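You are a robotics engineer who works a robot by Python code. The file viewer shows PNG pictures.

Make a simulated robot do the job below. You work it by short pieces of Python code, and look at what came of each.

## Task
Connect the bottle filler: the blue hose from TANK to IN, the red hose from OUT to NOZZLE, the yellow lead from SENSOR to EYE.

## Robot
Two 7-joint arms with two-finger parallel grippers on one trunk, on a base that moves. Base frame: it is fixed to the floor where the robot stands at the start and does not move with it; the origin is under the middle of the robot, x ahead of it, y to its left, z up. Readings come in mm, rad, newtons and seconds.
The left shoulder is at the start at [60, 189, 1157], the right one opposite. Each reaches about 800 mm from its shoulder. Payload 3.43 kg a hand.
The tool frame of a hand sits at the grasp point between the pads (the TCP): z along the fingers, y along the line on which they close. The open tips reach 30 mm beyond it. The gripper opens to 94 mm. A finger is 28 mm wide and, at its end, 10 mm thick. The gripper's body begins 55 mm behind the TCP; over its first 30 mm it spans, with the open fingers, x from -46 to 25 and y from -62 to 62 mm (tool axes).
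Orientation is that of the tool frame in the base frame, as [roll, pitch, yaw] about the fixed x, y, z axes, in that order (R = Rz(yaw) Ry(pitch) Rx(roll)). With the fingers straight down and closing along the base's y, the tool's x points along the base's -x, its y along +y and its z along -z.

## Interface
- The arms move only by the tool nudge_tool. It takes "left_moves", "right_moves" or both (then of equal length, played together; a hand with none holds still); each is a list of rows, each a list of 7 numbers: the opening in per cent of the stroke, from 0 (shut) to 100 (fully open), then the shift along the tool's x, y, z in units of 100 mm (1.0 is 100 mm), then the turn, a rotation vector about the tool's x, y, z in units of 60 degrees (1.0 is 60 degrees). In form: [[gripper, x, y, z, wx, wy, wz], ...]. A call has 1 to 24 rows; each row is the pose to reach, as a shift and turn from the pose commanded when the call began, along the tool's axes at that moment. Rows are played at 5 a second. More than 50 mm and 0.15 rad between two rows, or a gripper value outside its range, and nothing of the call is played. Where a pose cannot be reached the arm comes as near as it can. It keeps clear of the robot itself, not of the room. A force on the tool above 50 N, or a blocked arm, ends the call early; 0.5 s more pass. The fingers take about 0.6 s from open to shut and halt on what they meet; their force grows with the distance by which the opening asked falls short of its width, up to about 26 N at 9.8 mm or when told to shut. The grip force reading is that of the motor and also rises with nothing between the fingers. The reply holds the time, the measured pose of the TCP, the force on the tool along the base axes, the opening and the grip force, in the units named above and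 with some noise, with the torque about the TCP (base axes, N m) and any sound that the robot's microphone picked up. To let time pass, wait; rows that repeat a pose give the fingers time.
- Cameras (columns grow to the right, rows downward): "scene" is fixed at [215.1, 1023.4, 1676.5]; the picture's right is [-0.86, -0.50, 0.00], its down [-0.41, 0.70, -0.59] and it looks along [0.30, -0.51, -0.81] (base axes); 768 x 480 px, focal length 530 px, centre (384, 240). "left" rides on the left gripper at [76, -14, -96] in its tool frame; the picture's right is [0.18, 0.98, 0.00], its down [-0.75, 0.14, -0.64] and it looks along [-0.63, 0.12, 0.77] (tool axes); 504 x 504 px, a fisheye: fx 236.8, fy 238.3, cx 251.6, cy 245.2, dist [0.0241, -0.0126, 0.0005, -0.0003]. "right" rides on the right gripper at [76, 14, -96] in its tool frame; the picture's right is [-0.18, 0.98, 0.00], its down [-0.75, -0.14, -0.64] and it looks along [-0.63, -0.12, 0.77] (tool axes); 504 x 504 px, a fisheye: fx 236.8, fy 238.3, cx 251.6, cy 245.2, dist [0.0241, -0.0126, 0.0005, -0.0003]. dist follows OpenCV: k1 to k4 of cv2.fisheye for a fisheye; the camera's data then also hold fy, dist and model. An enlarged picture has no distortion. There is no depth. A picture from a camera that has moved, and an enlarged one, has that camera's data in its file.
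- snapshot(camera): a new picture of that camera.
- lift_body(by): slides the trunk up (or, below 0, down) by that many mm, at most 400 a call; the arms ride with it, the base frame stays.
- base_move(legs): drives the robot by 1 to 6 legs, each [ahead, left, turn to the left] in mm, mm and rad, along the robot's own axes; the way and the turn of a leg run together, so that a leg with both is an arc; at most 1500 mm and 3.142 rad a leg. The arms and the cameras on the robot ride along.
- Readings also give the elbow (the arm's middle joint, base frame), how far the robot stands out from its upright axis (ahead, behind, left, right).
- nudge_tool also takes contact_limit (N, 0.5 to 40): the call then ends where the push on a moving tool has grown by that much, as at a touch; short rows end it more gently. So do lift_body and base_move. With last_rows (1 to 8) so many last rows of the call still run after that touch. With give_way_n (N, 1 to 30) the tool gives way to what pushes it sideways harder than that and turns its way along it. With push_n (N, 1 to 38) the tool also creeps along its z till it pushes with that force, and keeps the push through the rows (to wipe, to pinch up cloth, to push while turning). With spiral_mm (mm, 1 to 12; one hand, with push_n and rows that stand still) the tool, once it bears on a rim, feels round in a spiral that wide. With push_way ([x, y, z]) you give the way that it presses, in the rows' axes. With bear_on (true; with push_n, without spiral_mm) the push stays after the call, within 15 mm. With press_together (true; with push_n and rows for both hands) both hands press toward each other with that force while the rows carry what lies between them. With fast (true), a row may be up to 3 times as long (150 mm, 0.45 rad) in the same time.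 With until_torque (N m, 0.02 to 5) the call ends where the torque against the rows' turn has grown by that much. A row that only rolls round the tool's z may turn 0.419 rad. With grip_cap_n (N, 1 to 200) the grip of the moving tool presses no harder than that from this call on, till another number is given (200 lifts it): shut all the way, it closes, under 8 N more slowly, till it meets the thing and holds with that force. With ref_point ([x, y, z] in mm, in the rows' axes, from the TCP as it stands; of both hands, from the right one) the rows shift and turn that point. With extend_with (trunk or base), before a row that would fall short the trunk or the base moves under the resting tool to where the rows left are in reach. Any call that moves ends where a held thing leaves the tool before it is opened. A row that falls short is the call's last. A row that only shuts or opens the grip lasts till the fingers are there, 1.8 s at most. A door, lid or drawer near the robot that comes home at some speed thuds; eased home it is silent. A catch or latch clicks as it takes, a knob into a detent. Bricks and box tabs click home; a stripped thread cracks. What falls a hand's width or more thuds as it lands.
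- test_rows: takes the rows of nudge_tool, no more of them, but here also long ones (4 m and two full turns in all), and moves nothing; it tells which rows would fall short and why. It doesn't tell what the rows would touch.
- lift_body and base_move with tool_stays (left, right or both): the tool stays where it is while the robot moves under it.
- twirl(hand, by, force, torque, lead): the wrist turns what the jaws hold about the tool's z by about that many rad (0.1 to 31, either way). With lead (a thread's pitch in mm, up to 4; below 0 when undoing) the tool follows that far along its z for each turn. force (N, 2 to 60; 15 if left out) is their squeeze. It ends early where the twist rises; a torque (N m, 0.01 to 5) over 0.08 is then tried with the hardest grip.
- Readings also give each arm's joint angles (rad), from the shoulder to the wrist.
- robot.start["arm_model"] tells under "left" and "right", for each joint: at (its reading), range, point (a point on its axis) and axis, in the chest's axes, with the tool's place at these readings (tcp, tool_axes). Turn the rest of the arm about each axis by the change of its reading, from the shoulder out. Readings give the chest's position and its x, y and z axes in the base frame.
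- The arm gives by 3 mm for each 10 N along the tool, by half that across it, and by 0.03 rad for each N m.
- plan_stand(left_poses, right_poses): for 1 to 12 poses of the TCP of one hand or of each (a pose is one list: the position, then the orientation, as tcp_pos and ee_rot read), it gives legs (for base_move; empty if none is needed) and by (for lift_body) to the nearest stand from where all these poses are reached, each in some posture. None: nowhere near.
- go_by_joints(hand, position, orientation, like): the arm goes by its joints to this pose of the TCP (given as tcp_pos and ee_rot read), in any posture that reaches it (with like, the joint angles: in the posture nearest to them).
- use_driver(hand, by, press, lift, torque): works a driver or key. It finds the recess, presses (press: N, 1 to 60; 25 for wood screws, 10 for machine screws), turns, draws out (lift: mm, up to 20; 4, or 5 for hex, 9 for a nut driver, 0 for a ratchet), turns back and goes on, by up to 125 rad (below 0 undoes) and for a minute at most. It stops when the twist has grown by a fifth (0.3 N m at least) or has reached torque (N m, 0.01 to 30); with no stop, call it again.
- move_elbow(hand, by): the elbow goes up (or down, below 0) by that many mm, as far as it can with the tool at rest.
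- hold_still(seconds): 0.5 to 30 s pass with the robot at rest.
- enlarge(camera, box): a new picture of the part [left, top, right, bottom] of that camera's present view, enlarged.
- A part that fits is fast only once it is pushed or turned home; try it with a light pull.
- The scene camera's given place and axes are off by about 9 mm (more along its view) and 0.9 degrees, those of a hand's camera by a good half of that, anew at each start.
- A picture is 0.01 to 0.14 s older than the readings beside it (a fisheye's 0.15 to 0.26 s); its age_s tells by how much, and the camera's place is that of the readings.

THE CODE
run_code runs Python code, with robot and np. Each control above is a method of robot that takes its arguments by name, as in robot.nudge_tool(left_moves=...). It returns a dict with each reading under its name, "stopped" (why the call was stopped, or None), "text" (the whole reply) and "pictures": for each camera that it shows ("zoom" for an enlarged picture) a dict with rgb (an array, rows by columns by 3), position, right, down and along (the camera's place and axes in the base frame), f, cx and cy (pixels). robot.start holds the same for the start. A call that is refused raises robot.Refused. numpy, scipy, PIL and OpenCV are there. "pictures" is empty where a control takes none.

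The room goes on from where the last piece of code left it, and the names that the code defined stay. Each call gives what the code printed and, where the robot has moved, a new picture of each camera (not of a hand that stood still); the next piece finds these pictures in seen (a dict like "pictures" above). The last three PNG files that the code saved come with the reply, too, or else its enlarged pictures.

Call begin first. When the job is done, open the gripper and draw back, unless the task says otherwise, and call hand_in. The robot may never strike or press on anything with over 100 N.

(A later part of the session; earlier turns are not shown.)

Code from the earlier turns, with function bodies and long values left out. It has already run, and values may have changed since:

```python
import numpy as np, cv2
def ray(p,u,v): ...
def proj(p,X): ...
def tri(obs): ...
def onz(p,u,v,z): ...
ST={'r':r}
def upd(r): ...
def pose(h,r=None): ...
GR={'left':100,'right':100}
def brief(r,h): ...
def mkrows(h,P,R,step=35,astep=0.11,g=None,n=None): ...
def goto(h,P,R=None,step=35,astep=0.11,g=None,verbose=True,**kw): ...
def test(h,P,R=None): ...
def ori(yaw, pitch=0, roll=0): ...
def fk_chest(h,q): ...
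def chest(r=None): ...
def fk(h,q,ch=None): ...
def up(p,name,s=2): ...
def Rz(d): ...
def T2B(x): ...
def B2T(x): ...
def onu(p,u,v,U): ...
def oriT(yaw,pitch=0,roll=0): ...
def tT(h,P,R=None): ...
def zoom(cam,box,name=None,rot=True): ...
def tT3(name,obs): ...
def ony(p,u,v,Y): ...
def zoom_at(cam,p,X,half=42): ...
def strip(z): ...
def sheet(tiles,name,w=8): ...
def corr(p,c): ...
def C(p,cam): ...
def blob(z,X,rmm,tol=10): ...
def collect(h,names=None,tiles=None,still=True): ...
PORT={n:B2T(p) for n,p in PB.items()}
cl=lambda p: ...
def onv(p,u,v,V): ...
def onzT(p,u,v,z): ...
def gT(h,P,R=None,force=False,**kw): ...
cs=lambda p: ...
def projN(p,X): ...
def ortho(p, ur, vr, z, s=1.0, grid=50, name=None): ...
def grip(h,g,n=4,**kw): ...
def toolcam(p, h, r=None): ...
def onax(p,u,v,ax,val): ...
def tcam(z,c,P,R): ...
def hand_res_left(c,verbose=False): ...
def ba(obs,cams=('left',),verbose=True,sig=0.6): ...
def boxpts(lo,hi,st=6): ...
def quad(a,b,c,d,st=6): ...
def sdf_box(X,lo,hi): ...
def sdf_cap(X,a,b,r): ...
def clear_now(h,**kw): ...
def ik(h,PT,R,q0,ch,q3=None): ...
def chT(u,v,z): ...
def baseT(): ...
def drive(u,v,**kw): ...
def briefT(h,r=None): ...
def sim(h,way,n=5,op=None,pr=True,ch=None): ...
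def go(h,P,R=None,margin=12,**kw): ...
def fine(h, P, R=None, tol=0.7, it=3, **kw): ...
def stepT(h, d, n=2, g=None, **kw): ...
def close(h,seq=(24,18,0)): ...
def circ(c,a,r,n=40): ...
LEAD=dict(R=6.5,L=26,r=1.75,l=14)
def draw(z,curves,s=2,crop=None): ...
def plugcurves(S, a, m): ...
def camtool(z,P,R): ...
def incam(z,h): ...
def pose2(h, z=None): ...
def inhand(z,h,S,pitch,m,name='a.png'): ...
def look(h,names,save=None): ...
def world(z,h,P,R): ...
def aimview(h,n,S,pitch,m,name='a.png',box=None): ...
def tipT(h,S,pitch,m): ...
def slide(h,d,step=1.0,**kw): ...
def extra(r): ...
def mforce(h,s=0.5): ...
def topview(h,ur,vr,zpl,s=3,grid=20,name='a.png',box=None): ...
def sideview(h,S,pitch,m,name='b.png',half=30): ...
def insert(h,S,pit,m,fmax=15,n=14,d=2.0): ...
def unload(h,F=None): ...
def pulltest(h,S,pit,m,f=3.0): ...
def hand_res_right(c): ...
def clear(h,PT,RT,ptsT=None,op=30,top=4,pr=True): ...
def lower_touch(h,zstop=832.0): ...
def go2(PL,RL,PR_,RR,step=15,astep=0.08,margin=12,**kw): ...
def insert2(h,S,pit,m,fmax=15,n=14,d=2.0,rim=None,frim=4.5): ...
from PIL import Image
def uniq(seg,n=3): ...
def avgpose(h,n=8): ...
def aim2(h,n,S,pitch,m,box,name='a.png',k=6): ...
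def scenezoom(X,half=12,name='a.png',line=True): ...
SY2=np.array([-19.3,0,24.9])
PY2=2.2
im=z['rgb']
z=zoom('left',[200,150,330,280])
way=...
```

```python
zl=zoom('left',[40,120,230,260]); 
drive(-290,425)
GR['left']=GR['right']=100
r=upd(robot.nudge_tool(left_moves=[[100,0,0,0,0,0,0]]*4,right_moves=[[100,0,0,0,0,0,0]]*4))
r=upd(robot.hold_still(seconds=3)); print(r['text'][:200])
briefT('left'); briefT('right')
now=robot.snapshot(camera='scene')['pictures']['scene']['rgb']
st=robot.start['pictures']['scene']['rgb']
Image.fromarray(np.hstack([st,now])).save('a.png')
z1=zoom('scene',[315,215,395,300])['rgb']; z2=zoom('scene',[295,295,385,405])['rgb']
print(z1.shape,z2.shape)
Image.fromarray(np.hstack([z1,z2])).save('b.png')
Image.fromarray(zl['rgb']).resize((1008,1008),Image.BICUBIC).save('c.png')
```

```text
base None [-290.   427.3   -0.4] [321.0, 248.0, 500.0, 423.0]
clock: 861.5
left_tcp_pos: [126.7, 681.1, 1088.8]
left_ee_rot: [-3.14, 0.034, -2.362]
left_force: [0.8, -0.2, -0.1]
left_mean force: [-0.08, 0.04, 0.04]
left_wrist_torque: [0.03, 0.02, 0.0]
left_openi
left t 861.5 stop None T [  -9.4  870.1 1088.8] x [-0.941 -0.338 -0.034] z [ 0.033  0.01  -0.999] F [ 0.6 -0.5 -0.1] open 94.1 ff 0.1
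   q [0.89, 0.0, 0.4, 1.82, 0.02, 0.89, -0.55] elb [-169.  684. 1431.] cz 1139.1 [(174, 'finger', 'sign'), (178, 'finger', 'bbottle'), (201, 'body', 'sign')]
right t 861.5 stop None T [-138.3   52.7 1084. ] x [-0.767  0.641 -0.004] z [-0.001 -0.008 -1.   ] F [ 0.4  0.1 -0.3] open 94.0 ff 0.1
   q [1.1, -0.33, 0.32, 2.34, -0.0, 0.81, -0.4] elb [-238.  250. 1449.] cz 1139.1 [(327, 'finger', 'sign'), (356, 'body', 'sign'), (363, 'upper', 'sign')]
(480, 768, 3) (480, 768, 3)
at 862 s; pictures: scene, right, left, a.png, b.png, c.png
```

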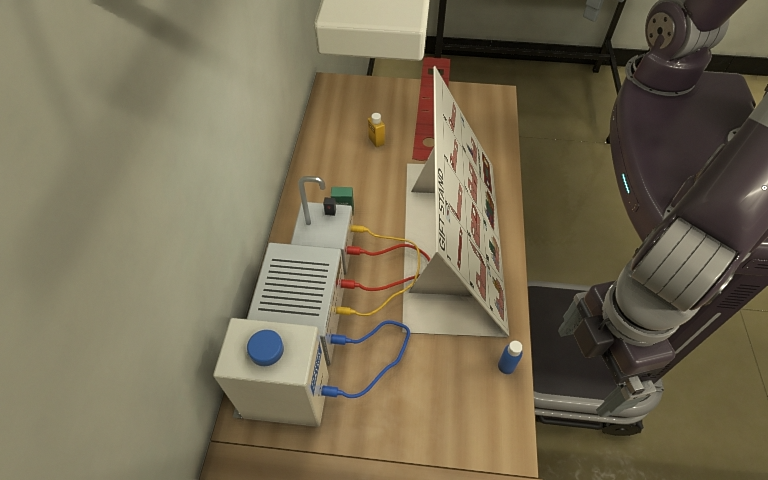

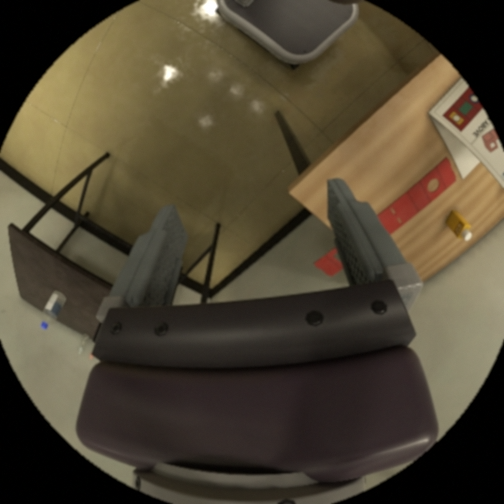

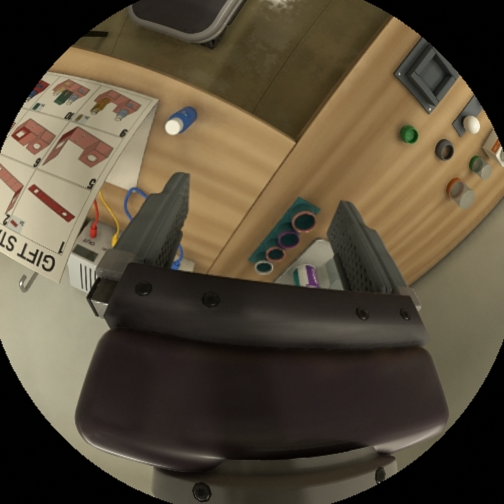

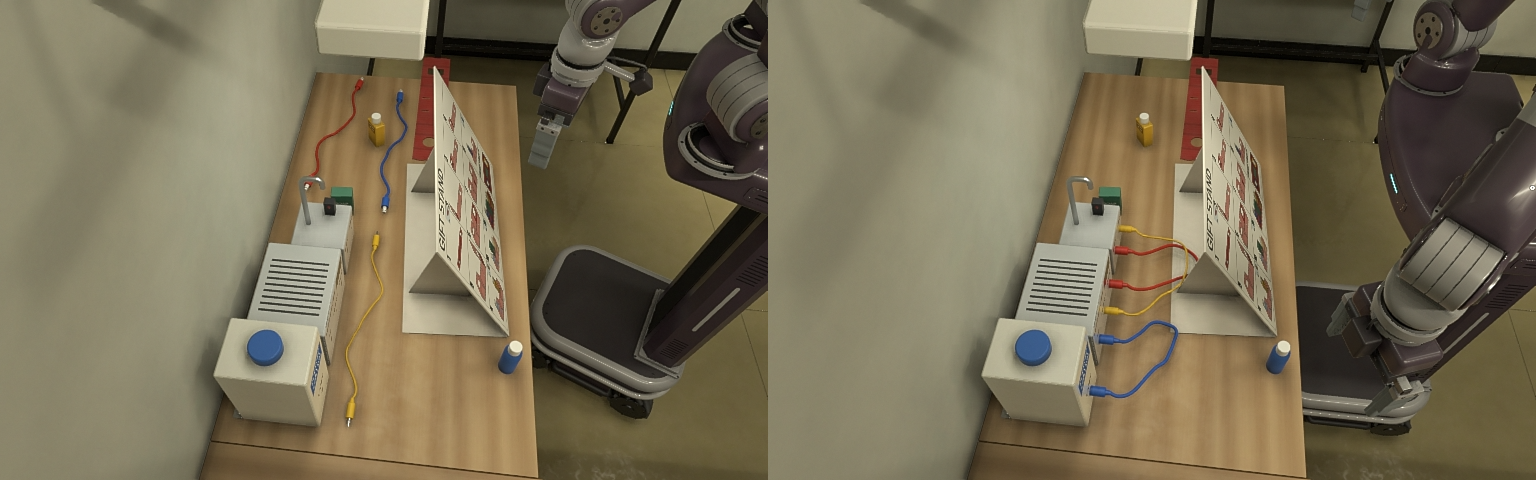

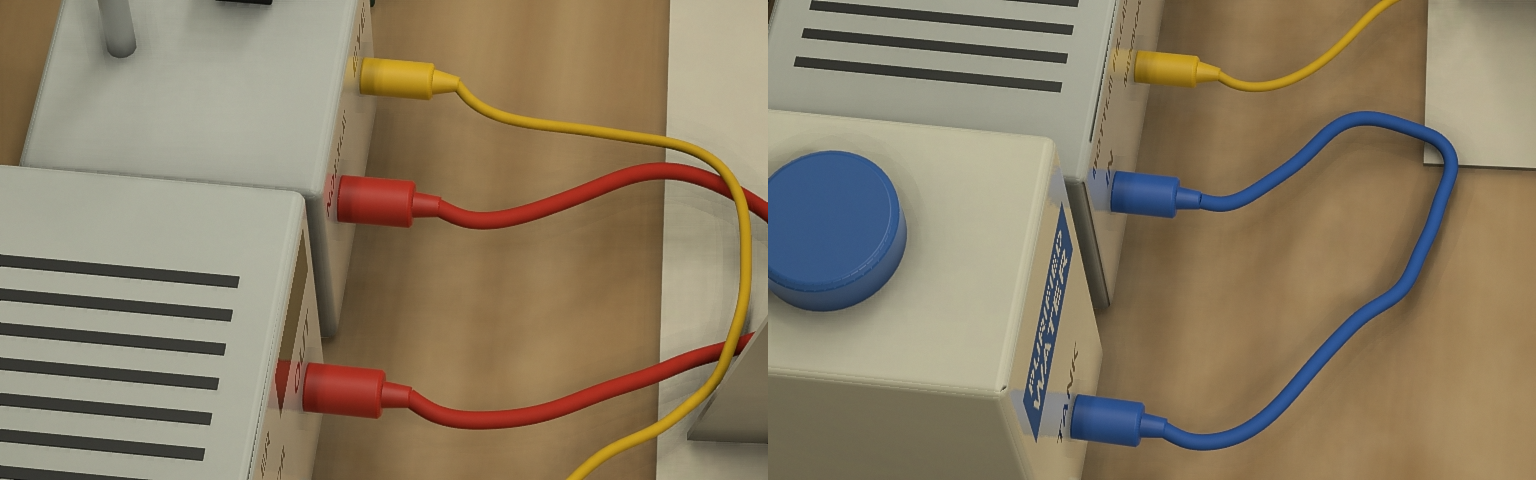

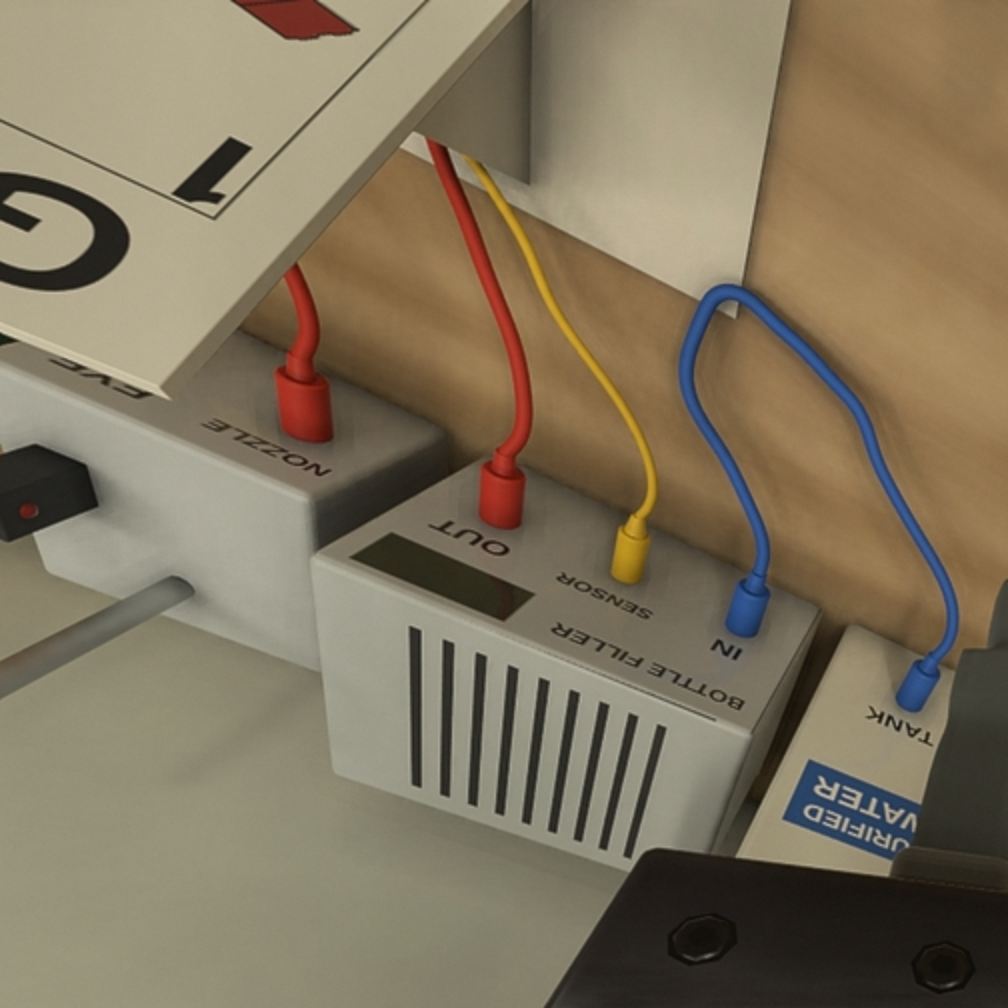

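Request:
hand_in()

```text
Handed in.
```

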